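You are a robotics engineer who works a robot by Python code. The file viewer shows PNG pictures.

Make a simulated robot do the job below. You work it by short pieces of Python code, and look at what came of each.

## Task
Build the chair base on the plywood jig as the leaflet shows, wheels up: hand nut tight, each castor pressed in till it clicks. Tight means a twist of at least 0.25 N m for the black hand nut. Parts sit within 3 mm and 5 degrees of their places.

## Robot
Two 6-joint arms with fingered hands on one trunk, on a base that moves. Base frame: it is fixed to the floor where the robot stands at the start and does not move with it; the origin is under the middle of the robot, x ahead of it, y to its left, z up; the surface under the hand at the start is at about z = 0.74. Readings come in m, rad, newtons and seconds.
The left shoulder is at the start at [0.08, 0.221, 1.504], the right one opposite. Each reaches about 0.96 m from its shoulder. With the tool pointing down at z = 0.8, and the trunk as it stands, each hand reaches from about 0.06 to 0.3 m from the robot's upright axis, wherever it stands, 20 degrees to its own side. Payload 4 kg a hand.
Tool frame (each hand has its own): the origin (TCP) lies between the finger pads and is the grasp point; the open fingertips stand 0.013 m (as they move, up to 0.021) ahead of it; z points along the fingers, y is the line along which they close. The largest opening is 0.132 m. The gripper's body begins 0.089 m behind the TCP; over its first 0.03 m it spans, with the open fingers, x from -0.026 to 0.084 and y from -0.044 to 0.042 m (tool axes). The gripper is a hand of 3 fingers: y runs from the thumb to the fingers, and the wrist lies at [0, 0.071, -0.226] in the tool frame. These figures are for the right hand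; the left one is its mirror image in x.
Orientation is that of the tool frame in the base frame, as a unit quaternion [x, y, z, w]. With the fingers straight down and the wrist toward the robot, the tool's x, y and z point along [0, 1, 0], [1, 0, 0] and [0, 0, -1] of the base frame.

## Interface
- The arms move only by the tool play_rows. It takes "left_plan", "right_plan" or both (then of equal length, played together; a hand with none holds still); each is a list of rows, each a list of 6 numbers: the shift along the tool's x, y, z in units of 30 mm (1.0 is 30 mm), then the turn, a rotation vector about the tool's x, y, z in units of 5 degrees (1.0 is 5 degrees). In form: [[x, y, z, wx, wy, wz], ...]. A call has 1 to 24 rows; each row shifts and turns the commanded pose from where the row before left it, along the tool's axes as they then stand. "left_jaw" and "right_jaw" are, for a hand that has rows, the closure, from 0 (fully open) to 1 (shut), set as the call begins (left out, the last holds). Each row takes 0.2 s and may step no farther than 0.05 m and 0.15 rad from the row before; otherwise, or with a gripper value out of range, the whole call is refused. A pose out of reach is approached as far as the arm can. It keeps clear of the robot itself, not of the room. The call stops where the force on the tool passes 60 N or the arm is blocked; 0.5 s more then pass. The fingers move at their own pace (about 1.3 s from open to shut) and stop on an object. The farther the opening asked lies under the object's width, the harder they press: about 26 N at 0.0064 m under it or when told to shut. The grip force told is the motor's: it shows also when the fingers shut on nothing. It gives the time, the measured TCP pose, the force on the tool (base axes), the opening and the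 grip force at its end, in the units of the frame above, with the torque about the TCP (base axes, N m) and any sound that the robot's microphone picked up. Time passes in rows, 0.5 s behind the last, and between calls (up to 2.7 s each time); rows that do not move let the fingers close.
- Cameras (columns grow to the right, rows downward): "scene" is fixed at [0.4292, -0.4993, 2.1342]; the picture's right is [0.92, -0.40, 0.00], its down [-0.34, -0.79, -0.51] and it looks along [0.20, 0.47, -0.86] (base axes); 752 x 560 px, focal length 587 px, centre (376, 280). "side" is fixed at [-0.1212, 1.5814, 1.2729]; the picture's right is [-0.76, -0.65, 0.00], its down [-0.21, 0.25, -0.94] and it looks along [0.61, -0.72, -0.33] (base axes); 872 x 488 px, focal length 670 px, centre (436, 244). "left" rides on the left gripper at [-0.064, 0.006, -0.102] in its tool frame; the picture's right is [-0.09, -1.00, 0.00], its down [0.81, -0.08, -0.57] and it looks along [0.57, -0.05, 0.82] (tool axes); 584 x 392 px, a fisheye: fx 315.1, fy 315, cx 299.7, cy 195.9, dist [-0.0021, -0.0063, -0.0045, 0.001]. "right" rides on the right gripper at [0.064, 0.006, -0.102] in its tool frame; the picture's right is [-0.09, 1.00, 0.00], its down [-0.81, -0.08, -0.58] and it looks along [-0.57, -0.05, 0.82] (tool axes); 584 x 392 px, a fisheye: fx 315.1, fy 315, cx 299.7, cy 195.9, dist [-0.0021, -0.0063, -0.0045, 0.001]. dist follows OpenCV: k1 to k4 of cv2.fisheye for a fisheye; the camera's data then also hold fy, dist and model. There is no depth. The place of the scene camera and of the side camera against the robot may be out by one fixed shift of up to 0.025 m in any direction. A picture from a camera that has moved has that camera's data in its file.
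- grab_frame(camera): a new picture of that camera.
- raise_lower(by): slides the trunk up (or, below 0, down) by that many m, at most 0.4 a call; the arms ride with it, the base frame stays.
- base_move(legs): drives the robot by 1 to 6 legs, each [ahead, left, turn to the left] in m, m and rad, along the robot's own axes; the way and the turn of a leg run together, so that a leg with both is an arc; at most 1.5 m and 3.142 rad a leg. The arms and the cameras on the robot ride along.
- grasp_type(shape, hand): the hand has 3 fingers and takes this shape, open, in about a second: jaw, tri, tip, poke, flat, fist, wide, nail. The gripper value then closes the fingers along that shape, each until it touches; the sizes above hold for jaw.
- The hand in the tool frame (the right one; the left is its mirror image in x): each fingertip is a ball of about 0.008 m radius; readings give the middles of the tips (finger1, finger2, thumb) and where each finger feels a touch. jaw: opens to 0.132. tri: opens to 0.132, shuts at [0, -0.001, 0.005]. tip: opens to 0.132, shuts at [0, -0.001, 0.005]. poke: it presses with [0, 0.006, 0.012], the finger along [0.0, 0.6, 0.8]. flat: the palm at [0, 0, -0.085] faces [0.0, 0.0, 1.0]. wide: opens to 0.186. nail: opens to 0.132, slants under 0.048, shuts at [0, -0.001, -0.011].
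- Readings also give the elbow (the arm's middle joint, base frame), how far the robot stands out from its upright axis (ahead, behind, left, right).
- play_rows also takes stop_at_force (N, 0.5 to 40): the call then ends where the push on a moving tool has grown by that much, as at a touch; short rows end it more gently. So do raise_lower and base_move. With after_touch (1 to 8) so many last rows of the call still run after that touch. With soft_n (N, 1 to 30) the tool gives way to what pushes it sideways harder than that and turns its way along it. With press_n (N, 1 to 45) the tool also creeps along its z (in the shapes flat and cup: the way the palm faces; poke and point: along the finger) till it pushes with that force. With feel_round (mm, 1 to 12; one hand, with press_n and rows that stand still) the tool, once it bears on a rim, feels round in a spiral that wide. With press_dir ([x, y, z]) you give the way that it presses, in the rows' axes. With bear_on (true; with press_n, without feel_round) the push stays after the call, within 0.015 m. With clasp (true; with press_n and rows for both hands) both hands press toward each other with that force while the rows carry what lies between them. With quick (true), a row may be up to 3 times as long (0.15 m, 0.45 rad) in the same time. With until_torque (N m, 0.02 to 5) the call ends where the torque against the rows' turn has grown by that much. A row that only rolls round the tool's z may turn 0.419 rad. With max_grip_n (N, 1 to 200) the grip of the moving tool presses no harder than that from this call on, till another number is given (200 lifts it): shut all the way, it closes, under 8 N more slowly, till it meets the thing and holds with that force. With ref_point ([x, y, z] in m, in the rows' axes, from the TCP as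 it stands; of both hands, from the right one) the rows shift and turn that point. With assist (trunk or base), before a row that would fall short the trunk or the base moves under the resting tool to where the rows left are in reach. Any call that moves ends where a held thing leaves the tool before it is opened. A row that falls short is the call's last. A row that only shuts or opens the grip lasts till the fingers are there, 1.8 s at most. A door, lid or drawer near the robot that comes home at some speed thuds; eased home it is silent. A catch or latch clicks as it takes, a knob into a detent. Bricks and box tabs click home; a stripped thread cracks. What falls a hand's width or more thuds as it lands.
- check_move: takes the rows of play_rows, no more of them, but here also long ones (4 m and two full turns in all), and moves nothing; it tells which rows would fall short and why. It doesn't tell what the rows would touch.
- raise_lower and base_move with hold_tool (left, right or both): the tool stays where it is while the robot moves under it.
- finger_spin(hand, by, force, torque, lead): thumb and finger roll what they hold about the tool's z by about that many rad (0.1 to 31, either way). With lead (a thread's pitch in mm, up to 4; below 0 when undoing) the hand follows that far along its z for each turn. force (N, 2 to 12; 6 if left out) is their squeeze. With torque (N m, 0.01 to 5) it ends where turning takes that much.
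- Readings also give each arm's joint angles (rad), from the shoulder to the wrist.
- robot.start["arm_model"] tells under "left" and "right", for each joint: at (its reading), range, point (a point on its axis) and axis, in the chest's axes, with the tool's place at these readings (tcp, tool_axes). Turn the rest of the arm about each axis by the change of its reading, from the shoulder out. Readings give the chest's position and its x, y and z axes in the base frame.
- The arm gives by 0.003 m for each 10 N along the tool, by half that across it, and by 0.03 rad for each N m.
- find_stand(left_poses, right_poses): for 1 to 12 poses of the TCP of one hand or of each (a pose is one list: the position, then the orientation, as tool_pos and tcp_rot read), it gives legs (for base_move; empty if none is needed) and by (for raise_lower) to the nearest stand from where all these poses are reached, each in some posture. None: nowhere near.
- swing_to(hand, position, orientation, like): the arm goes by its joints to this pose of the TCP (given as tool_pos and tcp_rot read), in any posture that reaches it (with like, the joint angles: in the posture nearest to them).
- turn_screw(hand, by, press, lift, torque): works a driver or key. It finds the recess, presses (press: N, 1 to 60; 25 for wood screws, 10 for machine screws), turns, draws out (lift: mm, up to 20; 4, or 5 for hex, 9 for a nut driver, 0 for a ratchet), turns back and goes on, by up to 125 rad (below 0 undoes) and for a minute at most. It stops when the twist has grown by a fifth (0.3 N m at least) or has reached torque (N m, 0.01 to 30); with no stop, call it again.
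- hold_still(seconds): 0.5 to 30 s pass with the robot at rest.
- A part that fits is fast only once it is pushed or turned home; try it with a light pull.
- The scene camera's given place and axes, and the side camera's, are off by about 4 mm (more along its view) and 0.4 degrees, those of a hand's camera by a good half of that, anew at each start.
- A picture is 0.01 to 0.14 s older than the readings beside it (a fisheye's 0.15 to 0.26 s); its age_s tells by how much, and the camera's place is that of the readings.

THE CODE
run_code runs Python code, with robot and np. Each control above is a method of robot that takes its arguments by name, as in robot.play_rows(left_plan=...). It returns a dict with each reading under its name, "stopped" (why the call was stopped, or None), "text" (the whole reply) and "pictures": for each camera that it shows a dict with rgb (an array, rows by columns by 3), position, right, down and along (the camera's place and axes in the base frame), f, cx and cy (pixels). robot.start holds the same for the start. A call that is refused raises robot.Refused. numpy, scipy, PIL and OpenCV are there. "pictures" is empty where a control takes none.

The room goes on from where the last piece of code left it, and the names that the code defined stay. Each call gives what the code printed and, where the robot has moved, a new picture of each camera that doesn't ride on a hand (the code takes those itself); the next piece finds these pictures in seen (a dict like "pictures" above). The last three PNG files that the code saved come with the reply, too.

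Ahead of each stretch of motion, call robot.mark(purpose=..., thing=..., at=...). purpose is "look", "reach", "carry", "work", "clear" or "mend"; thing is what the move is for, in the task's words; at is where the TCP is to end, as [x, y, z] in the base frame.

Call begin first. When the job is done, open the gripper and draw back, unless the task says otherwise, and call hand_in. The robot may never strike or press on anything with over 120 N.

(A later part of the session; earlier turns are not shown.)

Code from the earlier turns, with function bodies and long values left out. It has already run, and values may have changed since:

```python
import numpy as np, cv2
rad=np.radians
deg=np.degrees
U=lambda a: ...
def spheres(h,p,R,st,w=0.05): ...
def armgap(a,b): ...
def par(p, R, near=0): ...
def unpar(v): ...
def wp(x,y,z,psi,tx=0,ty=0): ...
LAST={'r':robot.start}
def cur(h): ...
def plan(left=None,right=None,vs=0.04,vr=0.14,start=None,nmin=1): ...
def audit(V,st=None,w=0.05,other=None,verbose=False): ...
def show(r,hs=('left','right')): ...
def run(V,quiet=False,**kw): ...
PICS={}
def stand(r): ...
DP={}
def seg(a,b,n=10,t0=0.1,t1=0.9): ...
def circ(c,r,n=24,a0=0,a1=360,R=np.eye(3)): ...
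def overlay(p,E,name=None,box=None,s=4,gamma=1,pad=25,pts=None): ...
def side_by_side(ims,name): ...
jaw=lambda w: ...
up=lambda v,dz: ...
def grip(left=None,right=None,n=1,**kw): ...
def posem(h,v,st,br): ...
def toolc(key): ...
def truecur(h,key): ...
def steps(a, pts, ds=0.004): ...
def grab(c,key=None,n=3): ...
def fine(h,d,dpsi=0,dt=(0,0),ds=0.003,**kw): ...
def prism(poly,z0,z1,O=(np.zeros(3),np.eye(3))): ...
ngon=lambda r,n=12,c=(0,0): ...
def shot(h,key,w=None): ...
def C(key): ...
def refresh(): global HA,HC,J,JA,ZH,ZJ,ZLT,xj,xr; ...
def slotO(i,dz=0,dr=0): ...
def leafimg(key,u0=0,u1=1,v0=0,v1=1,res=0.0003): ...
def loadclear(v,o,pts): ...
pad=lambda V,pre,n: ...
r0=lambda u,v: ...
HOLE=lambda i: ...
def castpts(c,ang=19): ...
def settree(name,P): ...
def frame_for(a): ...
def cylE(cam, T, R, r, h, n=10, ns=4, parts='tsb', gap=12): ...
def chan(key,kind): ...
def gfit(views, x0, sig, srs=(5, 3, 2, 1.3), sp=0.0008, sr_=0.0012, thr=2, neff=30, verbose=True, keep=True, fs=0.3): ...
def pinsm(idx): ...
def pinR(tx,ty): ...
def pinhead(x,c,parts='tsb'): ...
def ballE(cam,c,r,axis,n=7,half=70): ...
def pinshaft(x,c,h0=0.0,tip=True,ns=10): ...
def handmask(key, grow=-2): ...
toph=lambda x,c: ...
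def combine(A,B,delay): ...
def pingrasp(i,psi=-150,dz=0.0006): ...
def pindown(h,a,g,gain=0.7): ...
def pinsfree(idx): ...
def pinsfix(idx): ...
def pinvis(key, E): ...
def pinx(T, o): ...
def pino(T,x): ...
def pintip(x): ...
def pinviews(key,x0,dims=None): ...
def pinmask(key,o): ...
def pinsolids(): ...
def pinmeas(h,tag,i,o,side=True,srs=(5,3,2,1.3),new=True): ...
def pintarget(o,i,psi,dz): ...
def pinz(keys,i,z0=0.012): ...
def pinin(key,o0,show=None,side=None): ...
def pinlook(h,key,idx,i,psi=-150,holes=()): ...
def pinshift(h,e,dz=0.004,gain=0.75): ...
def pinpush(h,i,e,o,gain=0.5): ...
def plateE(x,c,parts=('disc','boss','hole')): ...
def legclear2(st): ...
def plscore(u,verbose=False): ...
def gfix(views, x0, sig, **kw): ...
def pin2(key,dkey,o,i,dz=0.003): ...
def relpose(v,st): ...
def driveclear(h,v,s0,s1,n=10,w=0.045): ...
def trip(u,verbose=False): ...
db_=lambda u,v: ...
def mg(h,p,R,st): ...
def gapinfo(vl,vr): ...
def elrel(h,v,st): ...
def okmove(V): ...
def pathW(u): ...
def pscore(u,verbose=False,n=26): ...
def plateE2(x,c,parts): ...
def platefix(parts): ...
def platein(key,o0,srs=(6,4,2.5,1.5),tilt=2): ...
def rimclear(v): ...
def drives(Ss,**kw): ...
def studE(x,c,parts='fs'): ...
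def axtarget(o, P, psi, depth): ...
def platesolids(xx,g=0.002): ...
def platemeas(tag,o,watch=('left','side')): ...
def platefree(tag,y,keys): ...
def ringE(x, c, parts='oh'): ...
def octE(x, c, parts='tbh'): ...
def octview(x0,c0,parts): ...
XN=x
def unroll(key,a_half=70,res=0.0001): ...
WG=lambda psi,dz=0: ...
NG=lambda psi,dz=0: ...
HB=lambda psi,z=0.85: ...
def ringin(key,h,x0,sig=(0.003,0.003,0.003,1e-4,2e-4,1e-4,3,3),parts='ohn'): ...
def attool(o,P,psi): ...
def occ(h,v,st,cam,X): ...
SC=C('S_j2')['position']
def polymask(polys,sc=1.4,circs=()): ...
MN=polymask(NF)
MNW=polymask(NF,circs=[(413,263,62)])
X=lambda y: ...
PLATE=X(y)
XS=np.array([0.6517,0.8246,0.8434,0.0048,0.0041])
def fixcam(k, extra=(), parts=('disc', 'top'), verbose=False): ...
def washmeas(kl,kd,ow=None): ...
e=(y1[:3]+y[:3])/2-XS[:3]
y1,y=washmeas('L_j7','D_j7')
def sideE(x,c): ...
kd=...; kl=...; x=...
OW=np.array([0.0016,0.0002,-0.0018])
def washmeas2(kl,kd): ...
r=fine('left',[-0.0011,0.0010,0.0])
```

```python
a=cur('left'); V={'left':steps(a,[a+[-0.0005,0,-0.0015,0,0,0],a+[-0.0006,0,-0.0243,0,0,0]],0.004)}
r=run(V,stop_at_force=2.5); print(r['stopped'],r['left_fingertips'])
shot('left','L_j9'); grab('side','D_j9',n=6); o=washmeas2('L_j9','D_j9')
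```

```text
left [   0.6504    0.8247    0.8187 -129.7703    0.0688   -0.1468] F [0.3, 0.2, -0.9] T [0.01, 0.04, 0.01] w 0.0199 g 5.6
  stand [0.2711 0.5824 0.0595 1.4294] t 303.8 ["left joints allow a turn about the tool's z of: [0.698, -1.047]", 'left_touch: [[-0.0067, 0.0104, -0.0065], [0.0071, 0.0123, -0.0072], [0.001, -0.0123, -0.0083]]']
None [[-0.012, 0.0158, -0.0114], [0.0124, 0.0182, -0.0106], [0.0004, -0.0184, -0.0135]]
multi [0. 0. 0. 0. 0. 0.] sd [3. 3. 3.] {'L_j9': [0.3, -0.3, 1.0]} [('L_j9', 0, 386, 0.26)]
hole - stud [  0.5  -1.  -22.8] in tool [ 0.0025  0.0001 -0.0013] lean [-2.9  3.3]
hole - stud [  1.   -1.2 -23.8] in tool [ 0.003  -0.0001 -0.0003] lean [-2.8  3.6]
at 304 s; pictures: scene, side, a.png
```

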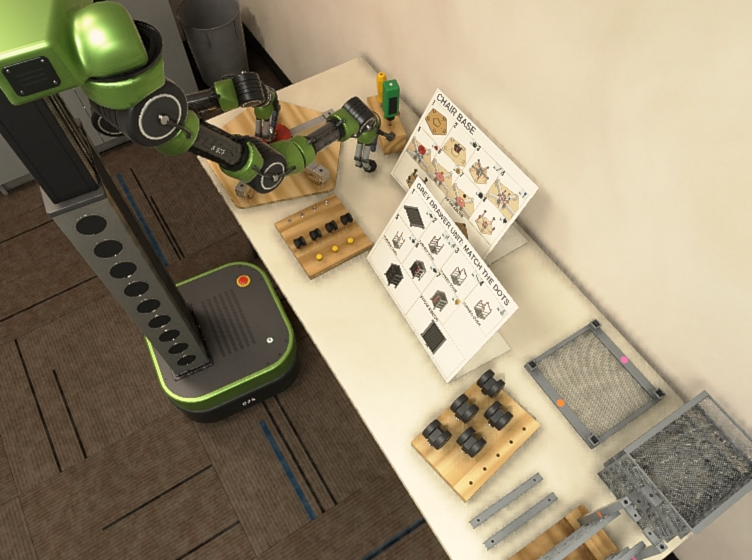

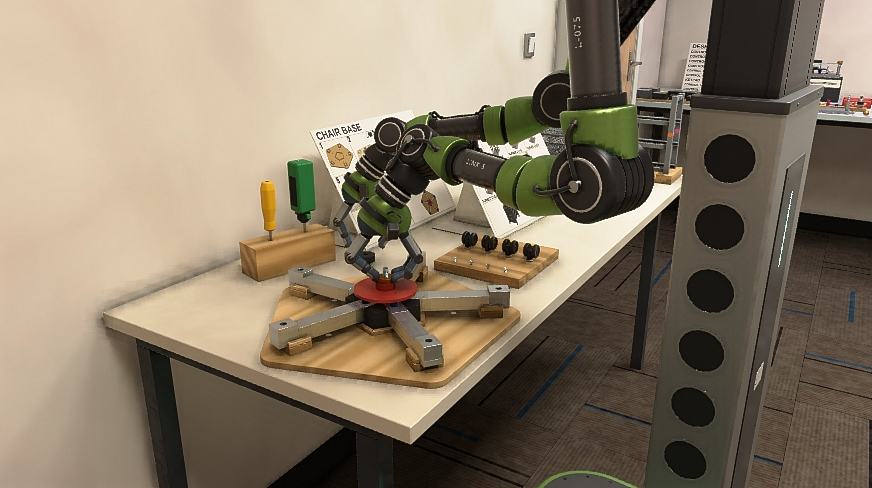

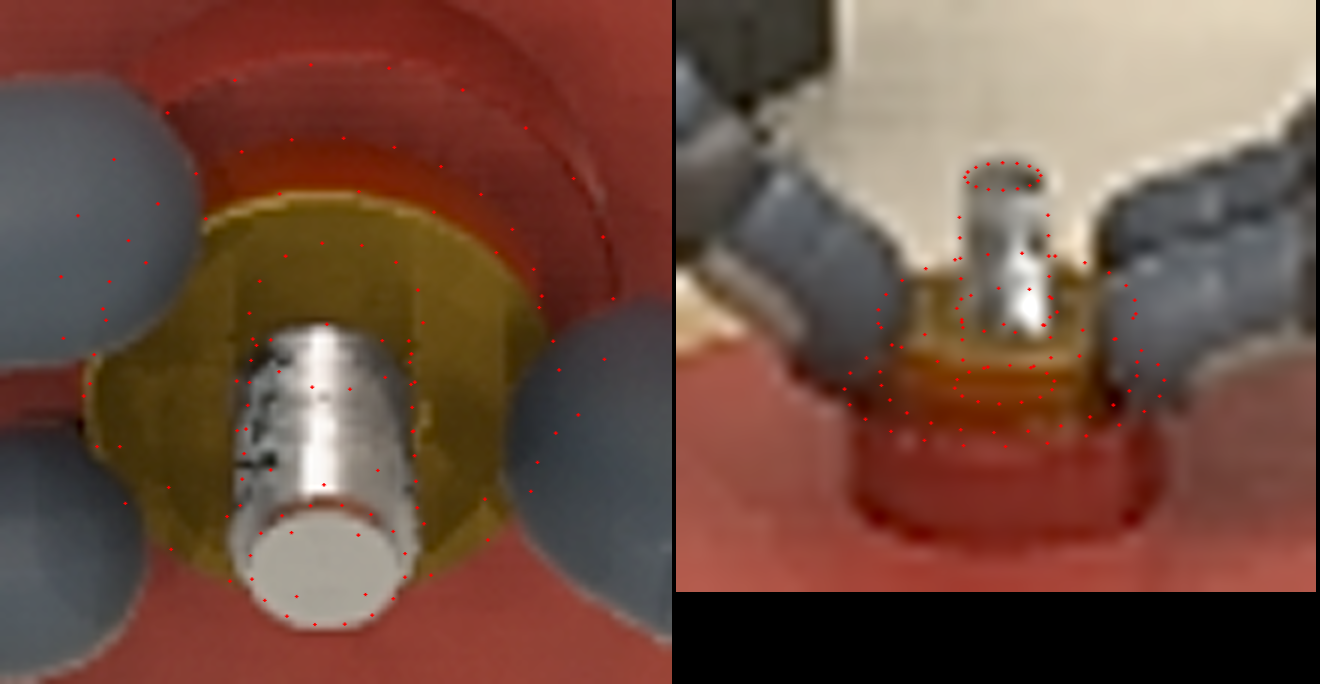

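```python
r=fine('left',[0,0,-0.0025],ds=0.0013,stop_at_force=2); print(r['stopped'])
robot.mark(purpose='clear',thing='brass washer',at=[0.60,1.03,0.885])
r=grip(left=jaw(0.036),n=1)
shot('right','R_j10'); shot('left','L_j10'); PICS['L_j10']['mask']=None
vw=[(k,'dark',octview(XN,C(k)['position'],'tbh')) for k in ('R_j10','R_j1','L_j1','L_j6')]
PICS['L_j6']['mask']=None
xn=gfit(vw,XN,[0.003,0.003,0.001,0.001,0.001,0.0005,4],srs=(6,4,2.5,1.5)); print(truecur('right','R_j10'))
side_by_side([overlay(C('R_j10'),octE(xn,C('R_j10')['position'],'tbhn'),None,s=6,pad=12,gamma=0.55),overlay(C('L_j10'),None,None,box=(200,100,400,280),s=4,gamma=0.7)],'/tmp/a.png')
```

```text
STOPPED: stopped in row 2 (left hand): the force on the tool changed by as much as was asked; the commanded pose now lies on the row's line, as far along as the tool got
left [   0.6499    0.8259    0.8184 -129.7703    0.       -0.    ] F [1.5, 0.8, -0.3] T [0.02, -0.01, -0.03] w 0.0202 g 4.8
  stand [0.2713 0.5824 0.0595 1.4294] t 305.0 ["left joints allow a turn about the tool's z of: [0.698, -1.047]", "stopped in row 2 (left hand): the force on the tool changed by as much as was asked; the commanded pose now lies on the row's line, as far along as the tool got", 'left_touch: [[-0.007, 0.01, -0.0061], [0.007, 0.0134, -0.0072], [0.0007, -0.0129, -0.009]]']
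stopped in row 2 (left hand): the force on the tool changed by as much as was asked; the commanded pose now lies on the row's line, as far along as the tool got
left [   0.6495    0.8259    0.8183 -129.7703    0.0688   -0.1468] F [-0.1, -0.7, 0.2] T [-0.02, 0.02, 0.0] w 0.036 g 0.0
  stand [0.271  0.5823 0.0595 1.4294] t 306.1 ["left joints allow a turn about the tool's z of: [0.698, -1.047]"]
  tips [[-0.0115, 0.0255, -0.0108], [0.0124, 0.0248, -0.0111], [0.0003, -0.0269, -0.0122]]
gfit [0.8947, 0.6434, 0.7463, 0.0216, 0.014, 0.0051, 23.2371] 
  sd [0.0005, 0.0005, 0.0005, 0.0001, 0.0002, 0.0001, 0.5022] {'R_j10': [-0.6, 0.5, -1.9], 'R_j1': [-0.4, -0.7, 0.3], 'L_j1': [0.7, -0.2, 0.9], 'L_j6': [0.3, 0.3, 0.3]} [('R_j10', 41, 0.16), ('R_j1', 42, 0.11), ('L_j1', 42, 0.13), ('L_j6', 42, 0.13)]
[   0.8917    0.6459    0.7906 -134.5261   -0.024    -0.3196]
at 306 s; pictures: scene, side, a.png
```

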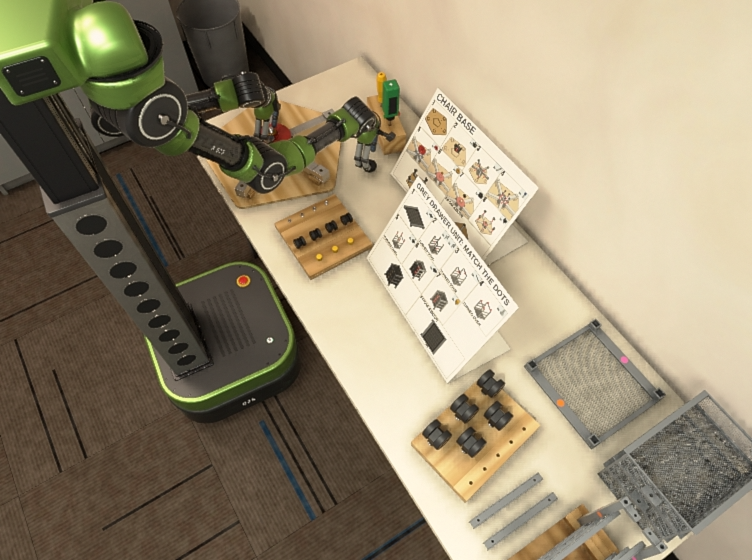

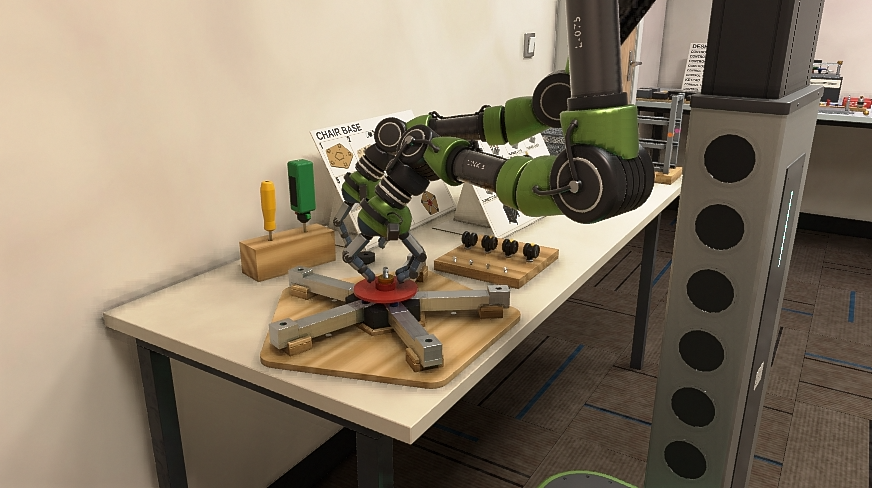

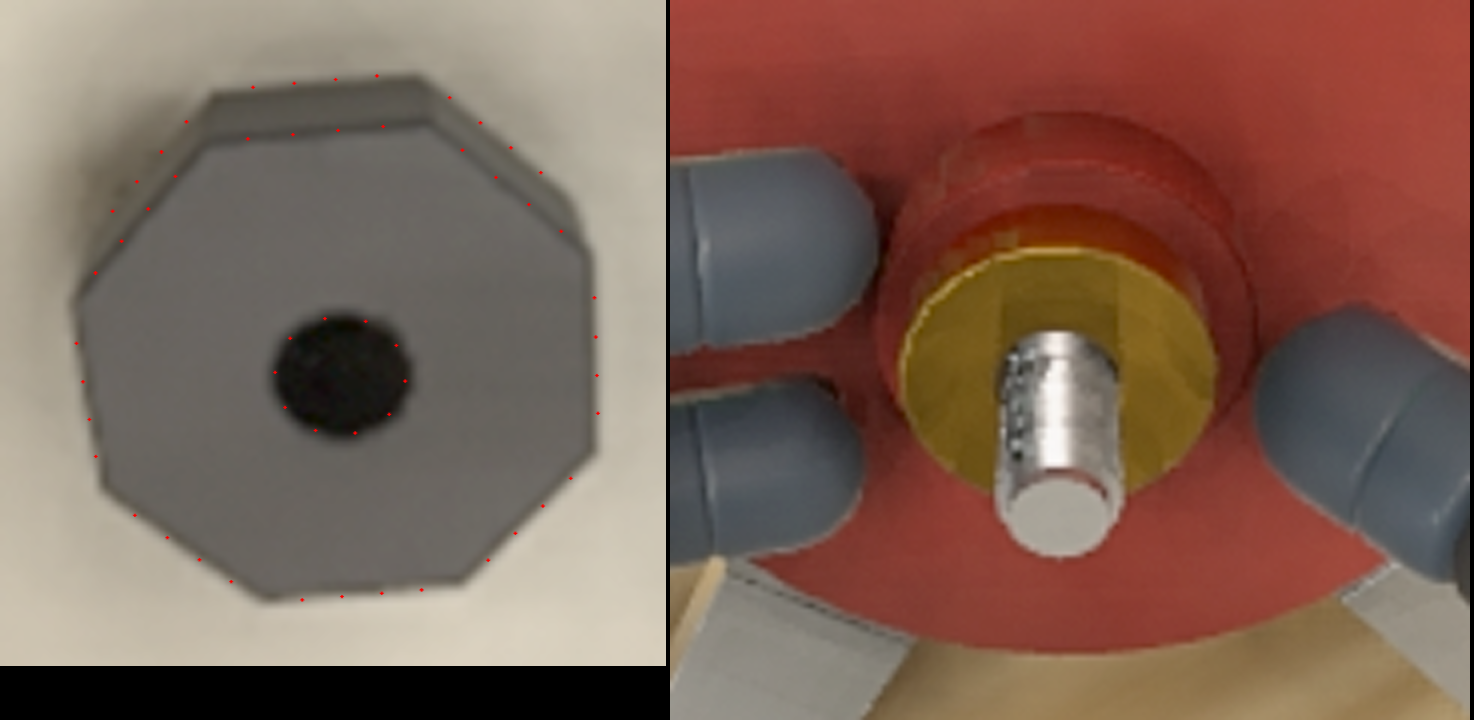

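```python
XN=xn; st=stand(LAST['r'])
def occ2(h,v,st,cam,X,w=0.04):
    c,r_=spheres(h,*unpar(v),st,w); d=np.array(X)-cam; L=np.linalg.norm(d); d/=L; t=np.clip((c-cam)@d,0,L); return (np.linalg.norm(c-cam-t[:,None]*d,axis=1)-r_).min()
res=[]
for x in (0.58,0.62,0.66,0.70):
  for y in (0.98,1.02,1.06):
    for psi in (-110,-120,-130,-140):
        v=wp(x,y,0.885,psi); m=posem('left',v,st,-1)
        if m<0.2: continue
        gap=min(armgap(spheres('left',*unpar(v),st,0.04),spheres('right',*unpar(HB(q,0.85)),st,0.05)) for q in (-15,-40,-65,-90,-115))
        p,R=unpar(v); cam=p+R@[-0.064,0.006,-0.102]; d=R.T@(XS[:3]-cam); al=np.array([0.57,-0.05,0.82]); ri=np.array([-0.09,-1,0]); dn=np.array([0.81,-0.08,-0.57])
        th=np.arctan2(np.hypot(d@ri,d@dn),d@al); uv=np.array([299.7,195.9])+315*th*np.array([d@ri,d@dn])/np.hypot(d@ri,d@dn)
        res.append((x,y,psi,round(m,2),round(gap,3),round(occ2('left',v,st,SC,XS[:3]),3),uv.round(0)))
for t in res: print(t)
```

```text
(0.58, 0.98, -110, np.float64(0.55), np.float64(0.054), np.float64(0.009), array([131., 271.]))
(0.58, 0.98, -120, np.float64(0.43), np.float64(0.064), np.float64(0.009), array([162., 290.]))
(0.58, 0.98, -130, np.float64(0.21), np.float64(0.065), np.float64(0.01), array([195., 305.]))
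(0.58, 1.02, -110, np.float64(0.5), np.float64(0.091), np.float64(0.037), array([ 98., 274.]))
(0.58, 1.02, -120, np.float64(0.29), np.float64(0.095), np.float64(0.036), array([131., 298.]))
(0.58, 1.06, -110, np.float64(0.38), np.float64(0.114), np.float64(0.064), array([ 71., 277.]))
(0.62, 0.98, -110, np.float64(0.63), np.float64(0.042), np.float64(0.038), array([102., 233.]))
(0.62, 0.98, -120, np.float64(0.49), np.float64(0.042), np.float64(0.038), array([128., 258.]))
(0.62, 0.98, -130, np.float64(0.28), np.float64(0.042), np.float64(0.038), array([157., 278.]))
(0.62, 1.02, -110, np.float64(0.56), np.float64(0.073), np.float64(0.065), array([ 70., 240.]))
(0.62, 1.02, -120, np.float64(0.37), np.float64(0.076), np.float64(0.065), array([100., 268.]))
(0.62, 1.06, -110, np.float64(0.46), np.float64(0.097), np.float64(0.093), array([ 44., 246.]))
(0.62, 1.06, -120, np.float64(0.26), np.float64(0.104), np.float64(0.092), array([ 77., 277.]))
(0.66, 0.98, -110, np.float64(0.6), np.float64(0.019), np.float64(0.068), array([ 72., 189.]))
(0.66, 0.98, -120, np.float64(0.53), np.float64(0.023), np.float64(0.067), array([ 93., 219.]))
(0.66, 0.98, -130, np.float64(0.34), np.float64(0.028), np.float64(0.068), array([118., 246.]))
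(0.66, 1.02, -110, np.float64(0.61), np.float64(0.057), np.float64(0.094), array([ 42., 200.]))
(0.66, 1.02, -120, np.float64(0.42), np.float64(0.061), np.float64(0.094), array([ 67., 234.]))
(0.66, 1.02, -130, np.float64(0.22), np.float64(0.065), np.float64(0.095), array([ 96., 263.]))
(0.66, 1.06, -110, np.float64(0.52), np.float64(0.084), np.float64(0.117), array([ 18., 210.]))
(0.66, 1.06, -120, np.float64(0.33), np.float64(0.09), np.float64(0.116), array([ 46., 246.]))
(0.7, 0.98, -110, np.float64(0.58), np.float64(0.005), np.float64(0.098), array([ 43., 139.]))
(0.7, 0.98, -120, np.float64(0.57), np.float64(0.014), np.float64(0.097), array([ 58., 176.]))
(0.7, 0.98, -130, np.float64(0.38), np.float64(0.021), np.float64(0.098), array([ 78., 209.]))
(0.7, 1.02, -110, np.float64(0.63), np.float64(0.042), np.float64(0.124), array([ 14., 156.]))
(0.7, 1.02, -120, np.float64(0.47), np.float64(0.05), np.float64(0.123), array([ 34., 196.]))
(0.7, 1.02, -130, np.float64(0.28), np.float64(0.06), np.float64(0.123), array([ 59., 231.]))
(0.7, 1.06, -110, np.float64(0.57), np.float64(0.071), np.float64(0.117), array([ -7., 170.]))
(0.7, 1.06, -120, np.float64(0.38), np.float64(0.077), np.float64(0.115), array([ 17., 212.]))
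at 306 s; pictures: none, as the robot has not moved
```

```python
wL=wp(0.62,1.03,0.89,-115); a=cur('left')
VL=plan(left=[up(a,0.04),wp(0.642,0.90,0.885,-125),wL],vs=0.035)['left']
b=cur('right'); d=wp(XN[0],XN[1],0.7597,-134.3)-truecur('right','R_j10'); d[4:]=0; d[:2]*=0.8; print(d)
VR=plan(right=[b+d*[1,1,0.45,1,0,0],b+d],vs=0.008)['right']
V=combine(('left',VL),('right',VR),len(VL)-len(VR)); audit(V,w=0.055); ok=okmove(V); print(ok)
robot.mark(purpose='reach',thing='black hand nut',at=[float(XN[0]),float(XN[1]),0.7595])
if ok[0]:
    r=run(V); shot('right','R_j11'); shot('left','L_j11'); grab('side','D_j11',n=6)
    xn=gfit([('R_j11','dark',octview(XN,C('R_j11')['position'],'tbhn'))],XN,[1e-5]*7,srs=(8,5,2.5,1.5),sp=0.002); print(truecur('right','R_j11')-NG(-134.3,0.0025))
    side_by_side([overlay(C('R_j11'),octE(xn,C('R_j11')['position'],'tbhn'),None,s=4,pad=50,gamma=0.55),cv2.resize(PICS['L_j11']['rgb'],None,fx=1.4,fy=1.4)],'/tmp/a.png')
```

```text
[ 0.0024 -0.002  -0.0309  0.2261  0.      0.    ]
left: 10 rows, joint margin 0.42 (row 5, joint 2), max step 0.11, clear 0.278 green (row 0), end q [ 0.5  -0.21  2.09 -0.37 -1.29 -2.57]
right: 10 rows, joint margin 0.35 (row 0, joint 5), max step 0.04, clear 0.021 holder (row 9), end q [-0.38  0.49  0.83  0.36 -0.69  2.58]
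   arm gap 0.155 (row 0)
(True, 'every row is in reach')
left [   0.6208    1.0323    0.8878 -115.1819   -0.2237    0.05  ] F [-0.1, -0.5, -0.7] T [0.0, 0.0, 0.04] w 0.0363 g 0.0
right [   0.8946    0.6431    0.7608 -134.5607    0.0192   -0.2556] F [0.3, 0.3, -0.7] T [0.01, 0.01, 0.0] w 0.055 g 0.2
  stand [0.2712 0.5827 0.0595 1.4294] t 308.7 ["left joints allow a turn about the tool's z of: [0.349, -1.222]", "right joints allow a turn about the tool's z of: [0.175, -0.698]"]
gfit [0.8947, 0.6434, 0.7463, 0.0216, 0.014, 0.0051, 23.2371] 
  sd [0.0, 0.0, 0.0, 0.0, 0.0, 0.0, 0.0] {'R_j11': [-0.2, 1.6, -1.9]} [('R_j11', 50, 0.36)]
[ 0.0002  0.001  -0.0005 -0.1983  0.0107 -0.2265]
at 309 s; pictures: scene, side, a.png
```

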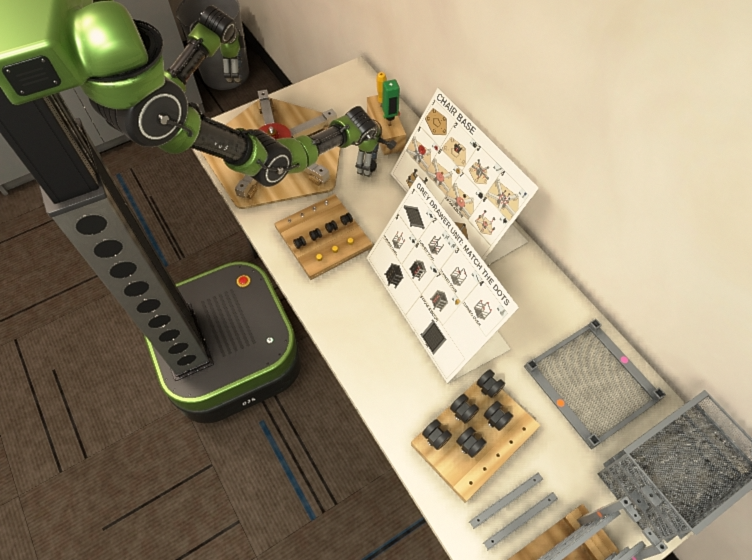

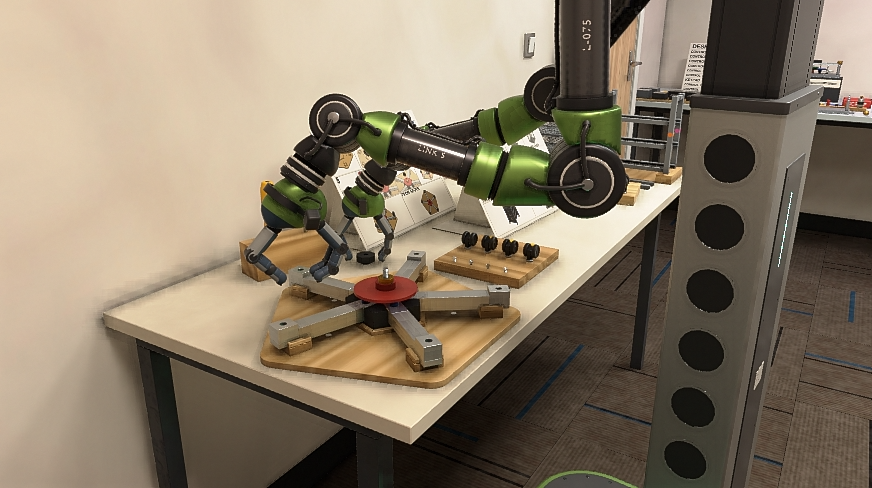

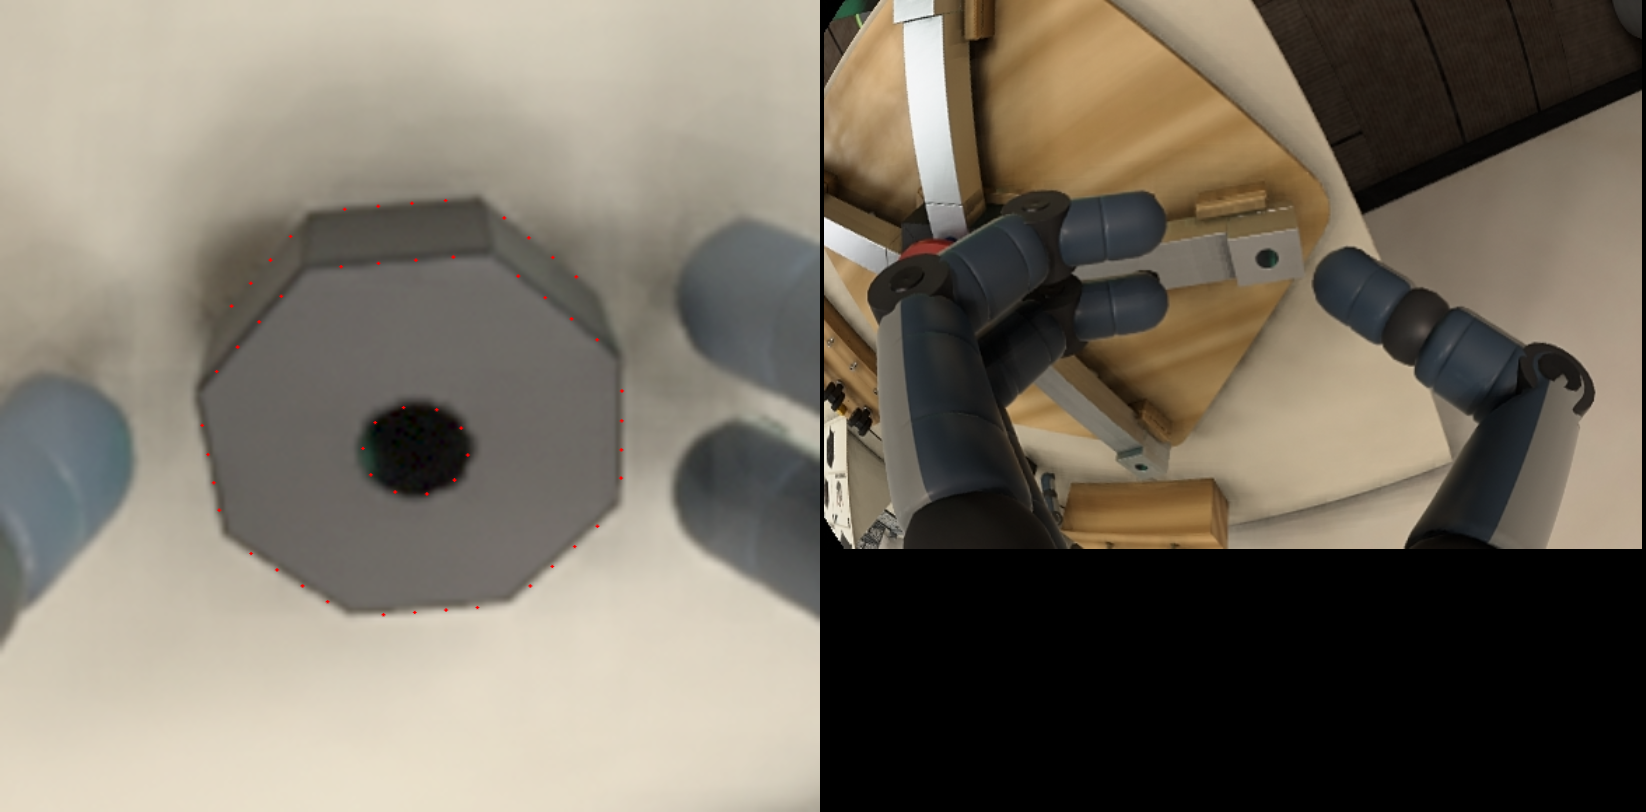

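```python
r=grip(right=1.0,n=1,max_grip_n=14)
def nutin(key,x0,sig=(0.002,0.002,0.002,1e-4,2e-4,2e-4,2,2,2),parts='tbhn',fit=gfit):
    x0=np.r_[x0,0,0] if len(x0)==7 else x0
    x=fit([(key,'dark',octview(x0,C(key)['position'],parts))],x0,sig,srs=(6,4,2.5,1.5),sp=1e-5,sr_=1e-5)
    p,R=toolc(key); print('in tool: octagon bottom centre',(R.T@(x[:3]-p)).round(4),'axis',(R.T@pinR(*x[7:9])[:,2]).round(3),'yaw-psi',round(x[6]-cur('right')[3],1)); return x
shot('right','R_j12'); XN[5]=0.0055; xn=nutin('R_j12',XN)
overlay(C('R_j12'),octE(xn,C('R_j12')['position'],'tbhn'),'/tmp/a.png',s=5,pad=40,gamma=0.55)
```

```text
right [   0.8945    0.643     0.7606 -134.5607   -0.0243   -0.3617] F [0.1, 0.6, -0.7] T [0.0, -0.01, 0.0] w 0.0363 g 13.6
  stand [0.2713 0.5827 0.0595 1.4294] t 310.2 ["right joints allow a turn about the tool's z of: [0.175, -0.698]", 'right_touch: [[0.0084, 0.0215, 0.005], [-0.008, 0.0223, 0.0047], [-0.0003, -0.0184, 0.0033]]']
  tips [[0.012, 0.0262, 0.0052], [-0.0114, 0.0257, 0.0046], [-0.0002, -0.0253, 0.003]]
gfit [0.8953, 0.6416, 0.7485, 0.0217, 0.0141, 0.0054, 22.856, -2.2891, -0.3642] 
  sd [0.0002, 0.0002, 0.0006, 0.0001, 0.0002, 0.0001, 0.5183, 0.3681, 0.3943] {'R_j12': [-0.0, 0.0, -0.0]} [('R_j12', 39, 0.15)]
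in tool: octagon bottom centre [0.0008 0.0006 0.0123] axis [-0.02   0.036 -0.999] yaw-psi 157.4
at 310 s; pictures: scene, side, a.png
```

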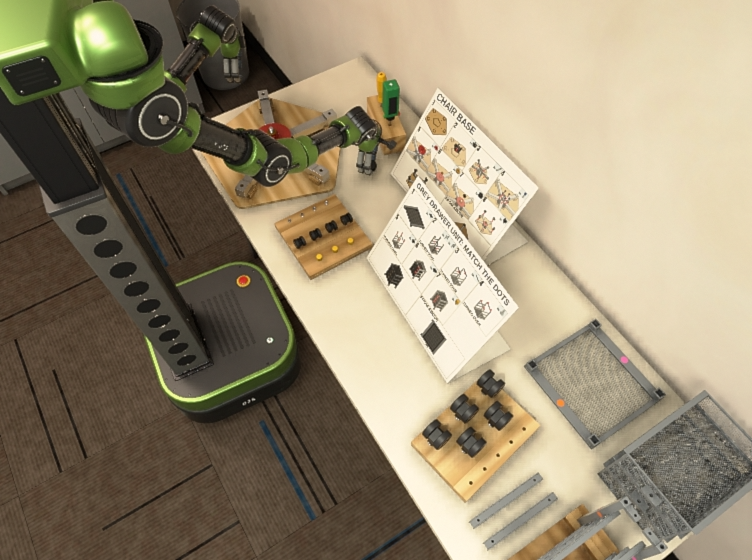

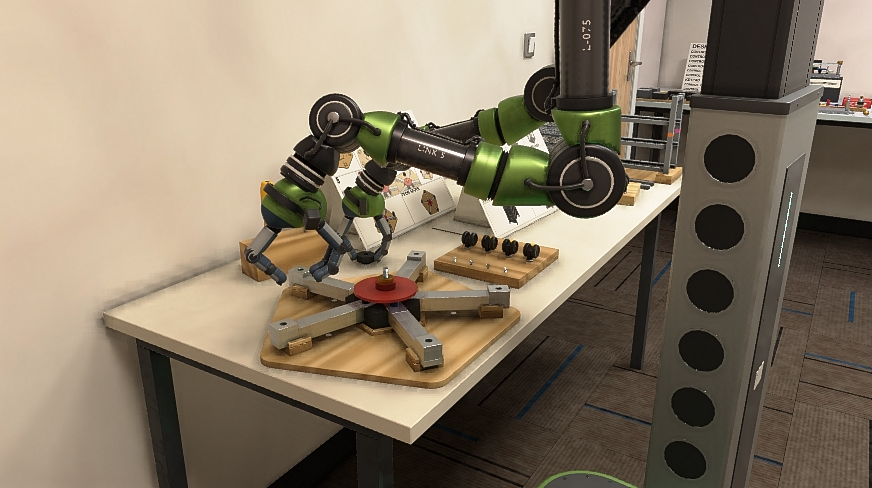

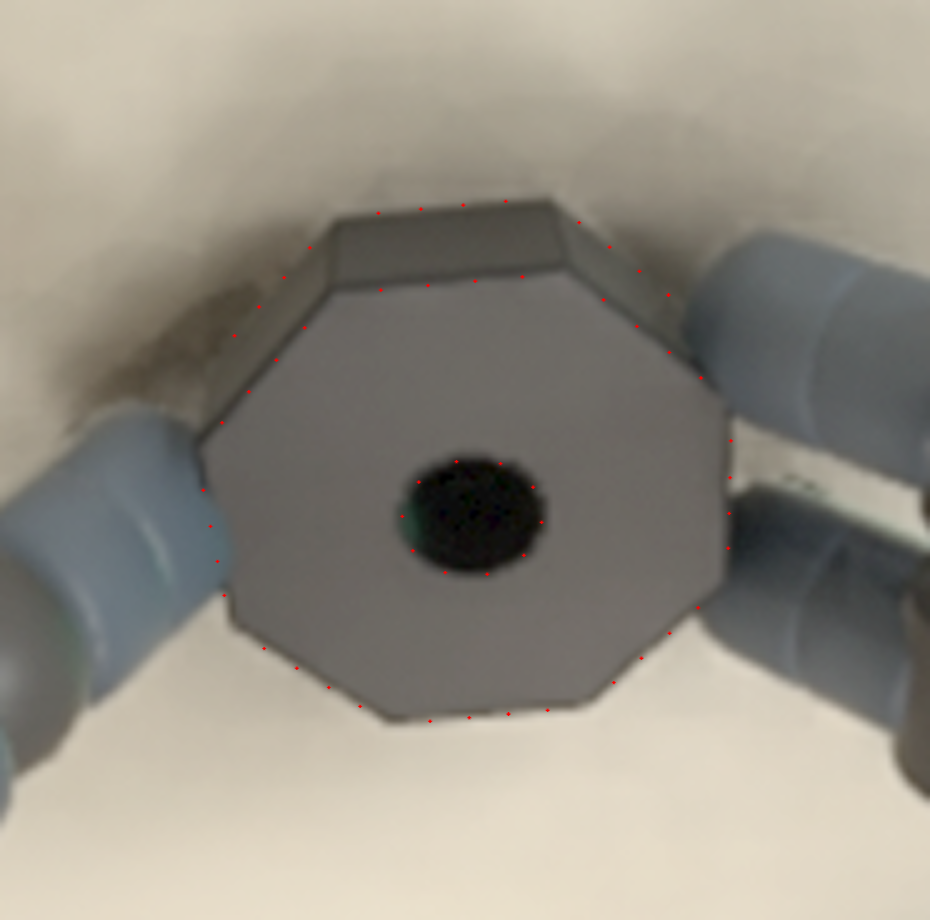

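```python
p,R=toolc('R_j12'); ON=np.array([0.0005,0.0006,0.0128]); COL=0.0042
a=cur('right'); g=attool(ON+[0,0,COL],XS[:3]+[0,0,0.011],-27)
V=plan(right=[wp(0.888,0.646,0.805,-131),wp(0.83,0.69,0.865,-105),wp(0.70,0.79,0.888,-48),up(g,0.010),g],vs=0.035); audit(V); ok=okmove(V); print(ok); print(V['right'].round(3))
print('side view',occ2('right',g,st,SC,XS[:3]))
```

```text
right: 17 rows, joint margin 0.21 (row 16, joint 4), max step 0.14, clear 0.022 holder (row 0), end q [-0.82  0.48  1.17  0.69 -1.77  1.45]
   arm gap 0.084 (row 16)
(True, 'every row is in reach')
[[   0.894    0.643    0.761 -134.561   -0.024   -0.362]
 [   0.894    0.643    0.772 -134.044   -0.017   -0.247]
 [   0.89     0.645    0.797 -132.015   -0.002   -0.026]
 [   0.877    0.653    0.827 -125.84     0.       0.   ]
 [   0.86     0.667    0.846 -118.113    0.       0.   ]
 [   0.842    0.681    0.859 -110.386    0.       0.   ]
 [   0.825    0.694    0.867 -102.659    0.       0.   ]
 [   0.807    0.708    0.872  -94.932    0.       0.   ]
 [   0.79     0.721    0.877  -87.205    0.       0.   ]
 [   0.772    0.735    0.881  -79.479    0.       0.   ]
 [   0.755    0.749    0.884  -71.752    0.       0.   ]
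 [   0.737    0.762    0.886  -64.025    0.       0.   ]
 [   0.719    0.776    0.887  -56.298    0.       0.   ]
 [   0.701    0.789    0.888  -48.571    0.       0.   ]
 [   0.683    0.802    0.888  -40.844    0.       0.   ]
 [   0.665    0.815    0.886  -33.117    0.       0.   ]
 [   0.652    0.824    0.883  -27.322    0.       0.   ]
 [   0.651    0.824    0.871  -27.       0.       0.   ]]
side view 0.005832591658860367
at 310 s; pictures: scene, side
```

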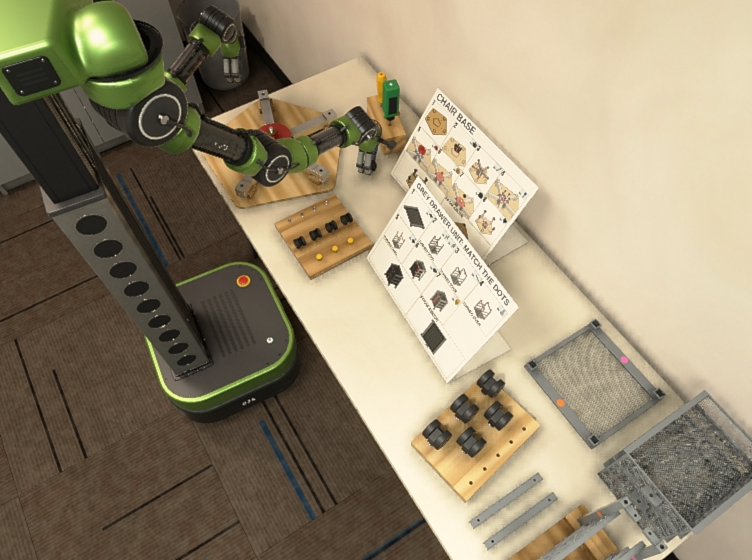

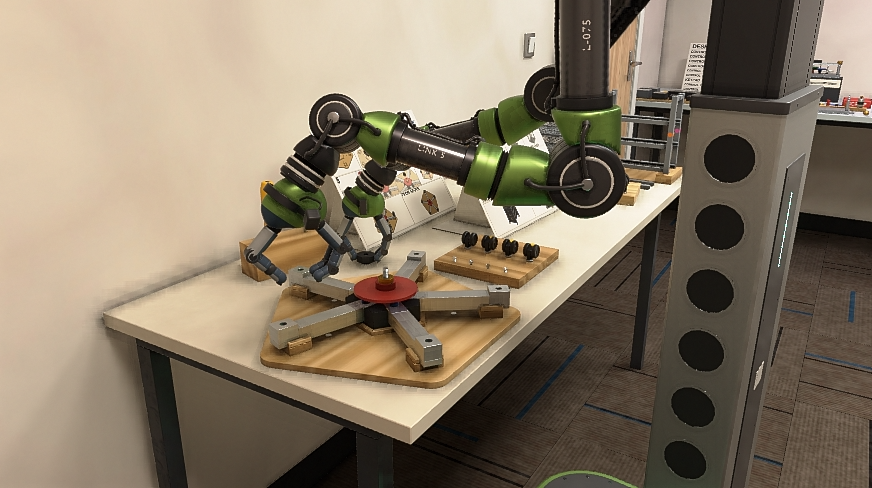

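```python
robot.mark(purpose='carry',thing='black hand nut',at=[float(XS[0]),float(XS[1]),0.86])
r=run(V); print(r['right_fingertips'])
shot('right','R_j13'); grab('side','D_j13',n=6); grab('scene','C_j13',n=6)
side_by_side([cv2.resize(PICS['R_j13']['rgb'],None,fx=1.6,fy=1.6),overlay(C('D_j13'),None,None,box=(350,230,420,305),s=9,gamma=0.6)],'/tmp/a.png')
```

```text
right [  0.6506   0.8237   0.8741 -26.6574   0.1349   0.2179] F [-0.1, 0.4, -1.0] T [0.03, 0.01, 0.02] w 0.0362 g 14.0
  stand [0.2704 0.583  0.0595 1.4302] t 314.2 ["right joints allow a turn about the tool's z of: [1.571, -0.524]", 'right_touch: [[0.0089, 0.0208, 0.0053], [-0.0076, 0.0226, 0.0054], [0.0001, -0.0189, 0.0045]]']
[[0.012, 0.0262, 0.0052], [-0.0114, 0.0257, 0.0046], [-0.0002, -0.0253, 0.003]]
at 314 s; pictures: scene, side, a.png
```

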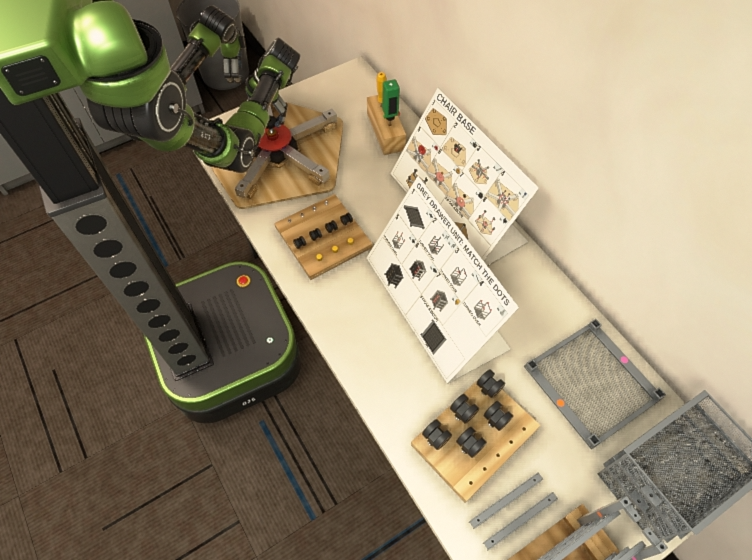

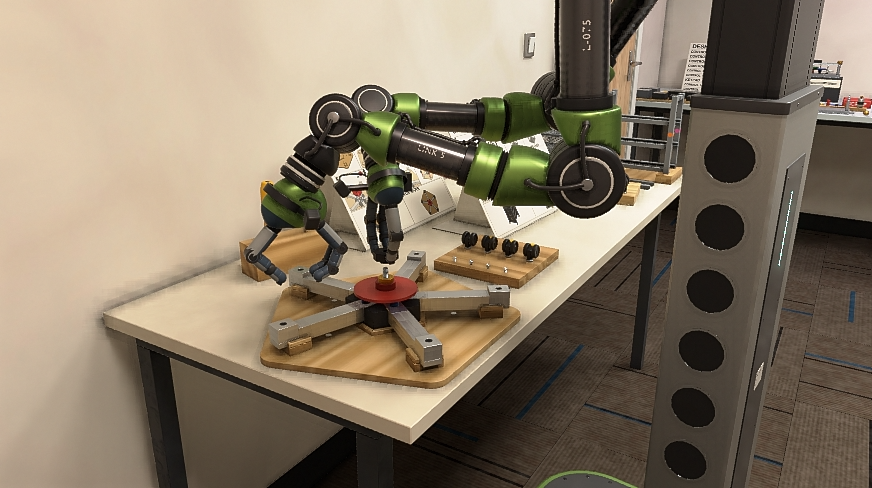

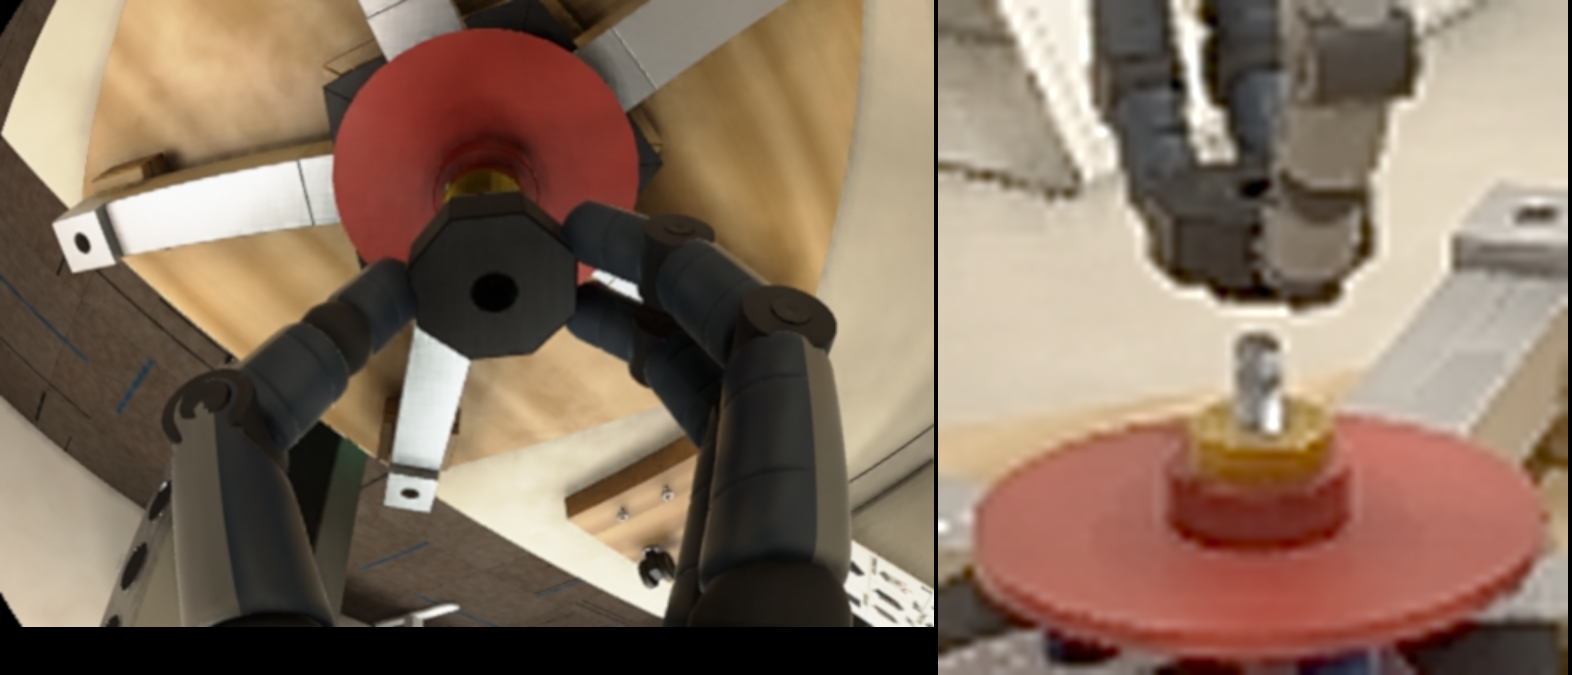

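```python
def nutsolid(x,g=0.003):
    return [prism([ (x[3]+g)*U(x[6]+45*i) for i in range(8)],-0.005,x[4]+g,(np.r_[x[:3]],pinR(*x[7:9])))]
def nutside(x0,c0):
    a=deg(np.arctan2(c0[1]-x0[1],c0[0]-x0[0])); an=np.array([((x0[6]+45*i-a)+180)%360-180 for i in range(8)])
    il=int(np.argmin(np.sin(rad(an)))); ir=int(np.argmax(np.sin(rad(an))))
    def f(x,c):
        R=pinR(*x[7:9]); B=np.r_[x[:3]]; P=lambda i:B+R@np.r_[x[3]*U(x[6]+45*i),0]; h=R[:,2]*x[4]
        return np.vstack([seg(P(il),P(il)+h,5,0.1,0.7),seg(P(ir),P(ir)+h,4,0.1,0.6),seg(P(il+1),P(il+2),5,0.15,0.85)])
    return f
def nutmeas(kr,kd,pic=True):
    DP[kr]=np.zeros(6); m0=PICS[kr]['mask']; p,R=toolc(kr); psi=par(p,R,near=-60)[3]
    x0=np.r_[p+R@ON,0.0217,0.0141,0.0054,psi+157.4,0,0]
    fixcam(kr,nutsolid(x0),parts=('disc',),verbose=True); p,R=toolc(kr); x0[:3]=p+R@ON
    fixcam(kd,[prism(ngon(0.04,10,x0[:2]),x0[2],x0[2]+0.25)]); out=[]
    v1=(kr,'dark',octview(x0,C(kr)['position'],'tbhn'))
    for vw in ([v1],[v1,(kd,'rgb',nutside(x0,C(kd)['position']))]):
        x=gfix(vw,x0,[0.002,0.002,0.001,1e-4,2e-4,2e-4,2,2,2],srs=(5,3,1.5),sp=0.0002,sr_=0.0003,verbose=False); B=x[:3]-pinR(*x[7:9])[:,2]*COL
        print('collar - stud',((B-XS[:3])*1e3).round(1),'in tool',(R.T@(x[:3]-p)).round(4),'lean',x[7:].round(1),'yaw-psi',round(x[6]-psi,1)); out.append(x)
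    if pic: side_by_side([overlay(C(k),np.vstack([octE(x,C(k)['position'],'tbhn'),nutside(x0,C(kd)['position'])(x,0),plateE2(PLATE,C(k)['position'],('top',)),studE(XS,C(k)['position'],'fs')]),None,s=s_,pad=10,gamma=0.55) for k,s_ in ((kr,5),(kd,14))],'/tmp/a.png')
    return out
o=nutmeas('R_j13','D_j13')
```

```text
multi [0. 0. 0. 0. 0. 0.] sd [3. 3. 3.] {'R_j13': [0.1, -1.1, -0.8]} [('R_j13', 0, 414, 0.29)]
collar - stud [ 0.  -2.  12.7] in tool [0.0007 0.0009 0.0126] lean [-0.8 -0.7] yaw-psi 158.2
collar - stud [ 0.1 -2.  12.4] in tool [0.0008 0.0009 0.0129] lean [-1.  -0.6] yaw-psi 158.2
at 314 s; pictures: a.png
```

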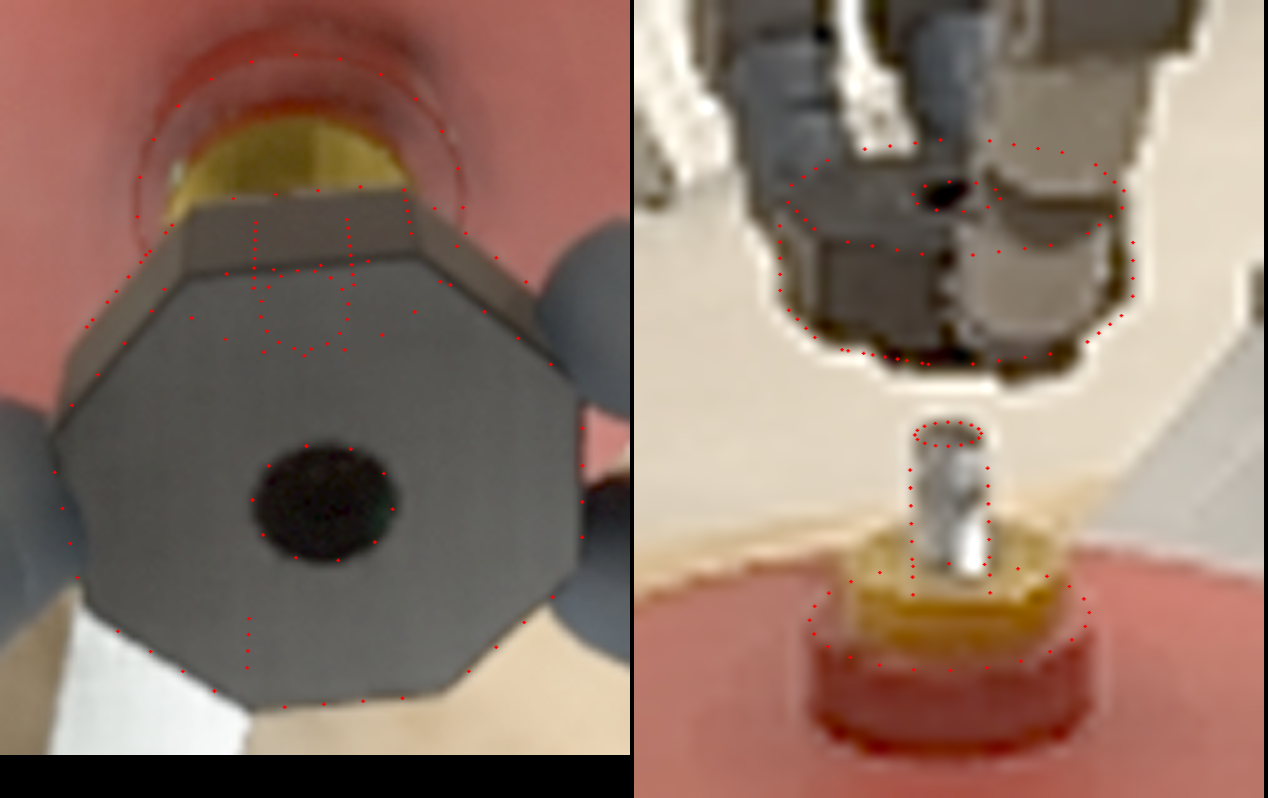

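```python
x=o[1]; e=x[:3]-pinR(*x[7:9])[:,2]*COL-XS[:3]; ON=np.array([0.0007,0.0009,0.0128])
r=pinshift('right',e,dz=0.003,gain=0.85); show(r,('right',))
shot('right','R_j14'); grab('side','D_j14',n=6); o=nutmeas('R_j14','D_j14')
```

```text
right [  0.649    0.8234   0.8634 -26.6574   0.0975   0.0602] F [0.5, 1.0, 0.5] T [0.04, 0.01, -0.01] w 0.0362 g 14.1
  stand [0.2703 0.5832 0.0595 1.4302] t 315.2 ["right joints allow a turn about the tool's z of: [1.571, -0.524]", 'right_touch: [[0.0094, 0.0206, 0.0049], [-0.0083, 0.0214, 0.0053], [0.0002, -0.0187, 0.0031]]']
multi [0. 0. 0. 0. 0. 0.] sd [3. 3. 3.] {'R_j14': [0.8, 0.7, 0.3]} [('R_j14', 0, 413, 0.32)]
collar - stud [-0.2 -1.   3.3] in tool [0.0006 0.0009 0.0127] lean [-0.5 -0.5] yaw-psi 158.0
collar - stud [-0.4 -1.3  2.5] in tool [0.0003 0.0008 0.0134] lean [-0.5 -0.3] yaw-psi 158.0
at 315 s; pictures: scene, side, a.png
```

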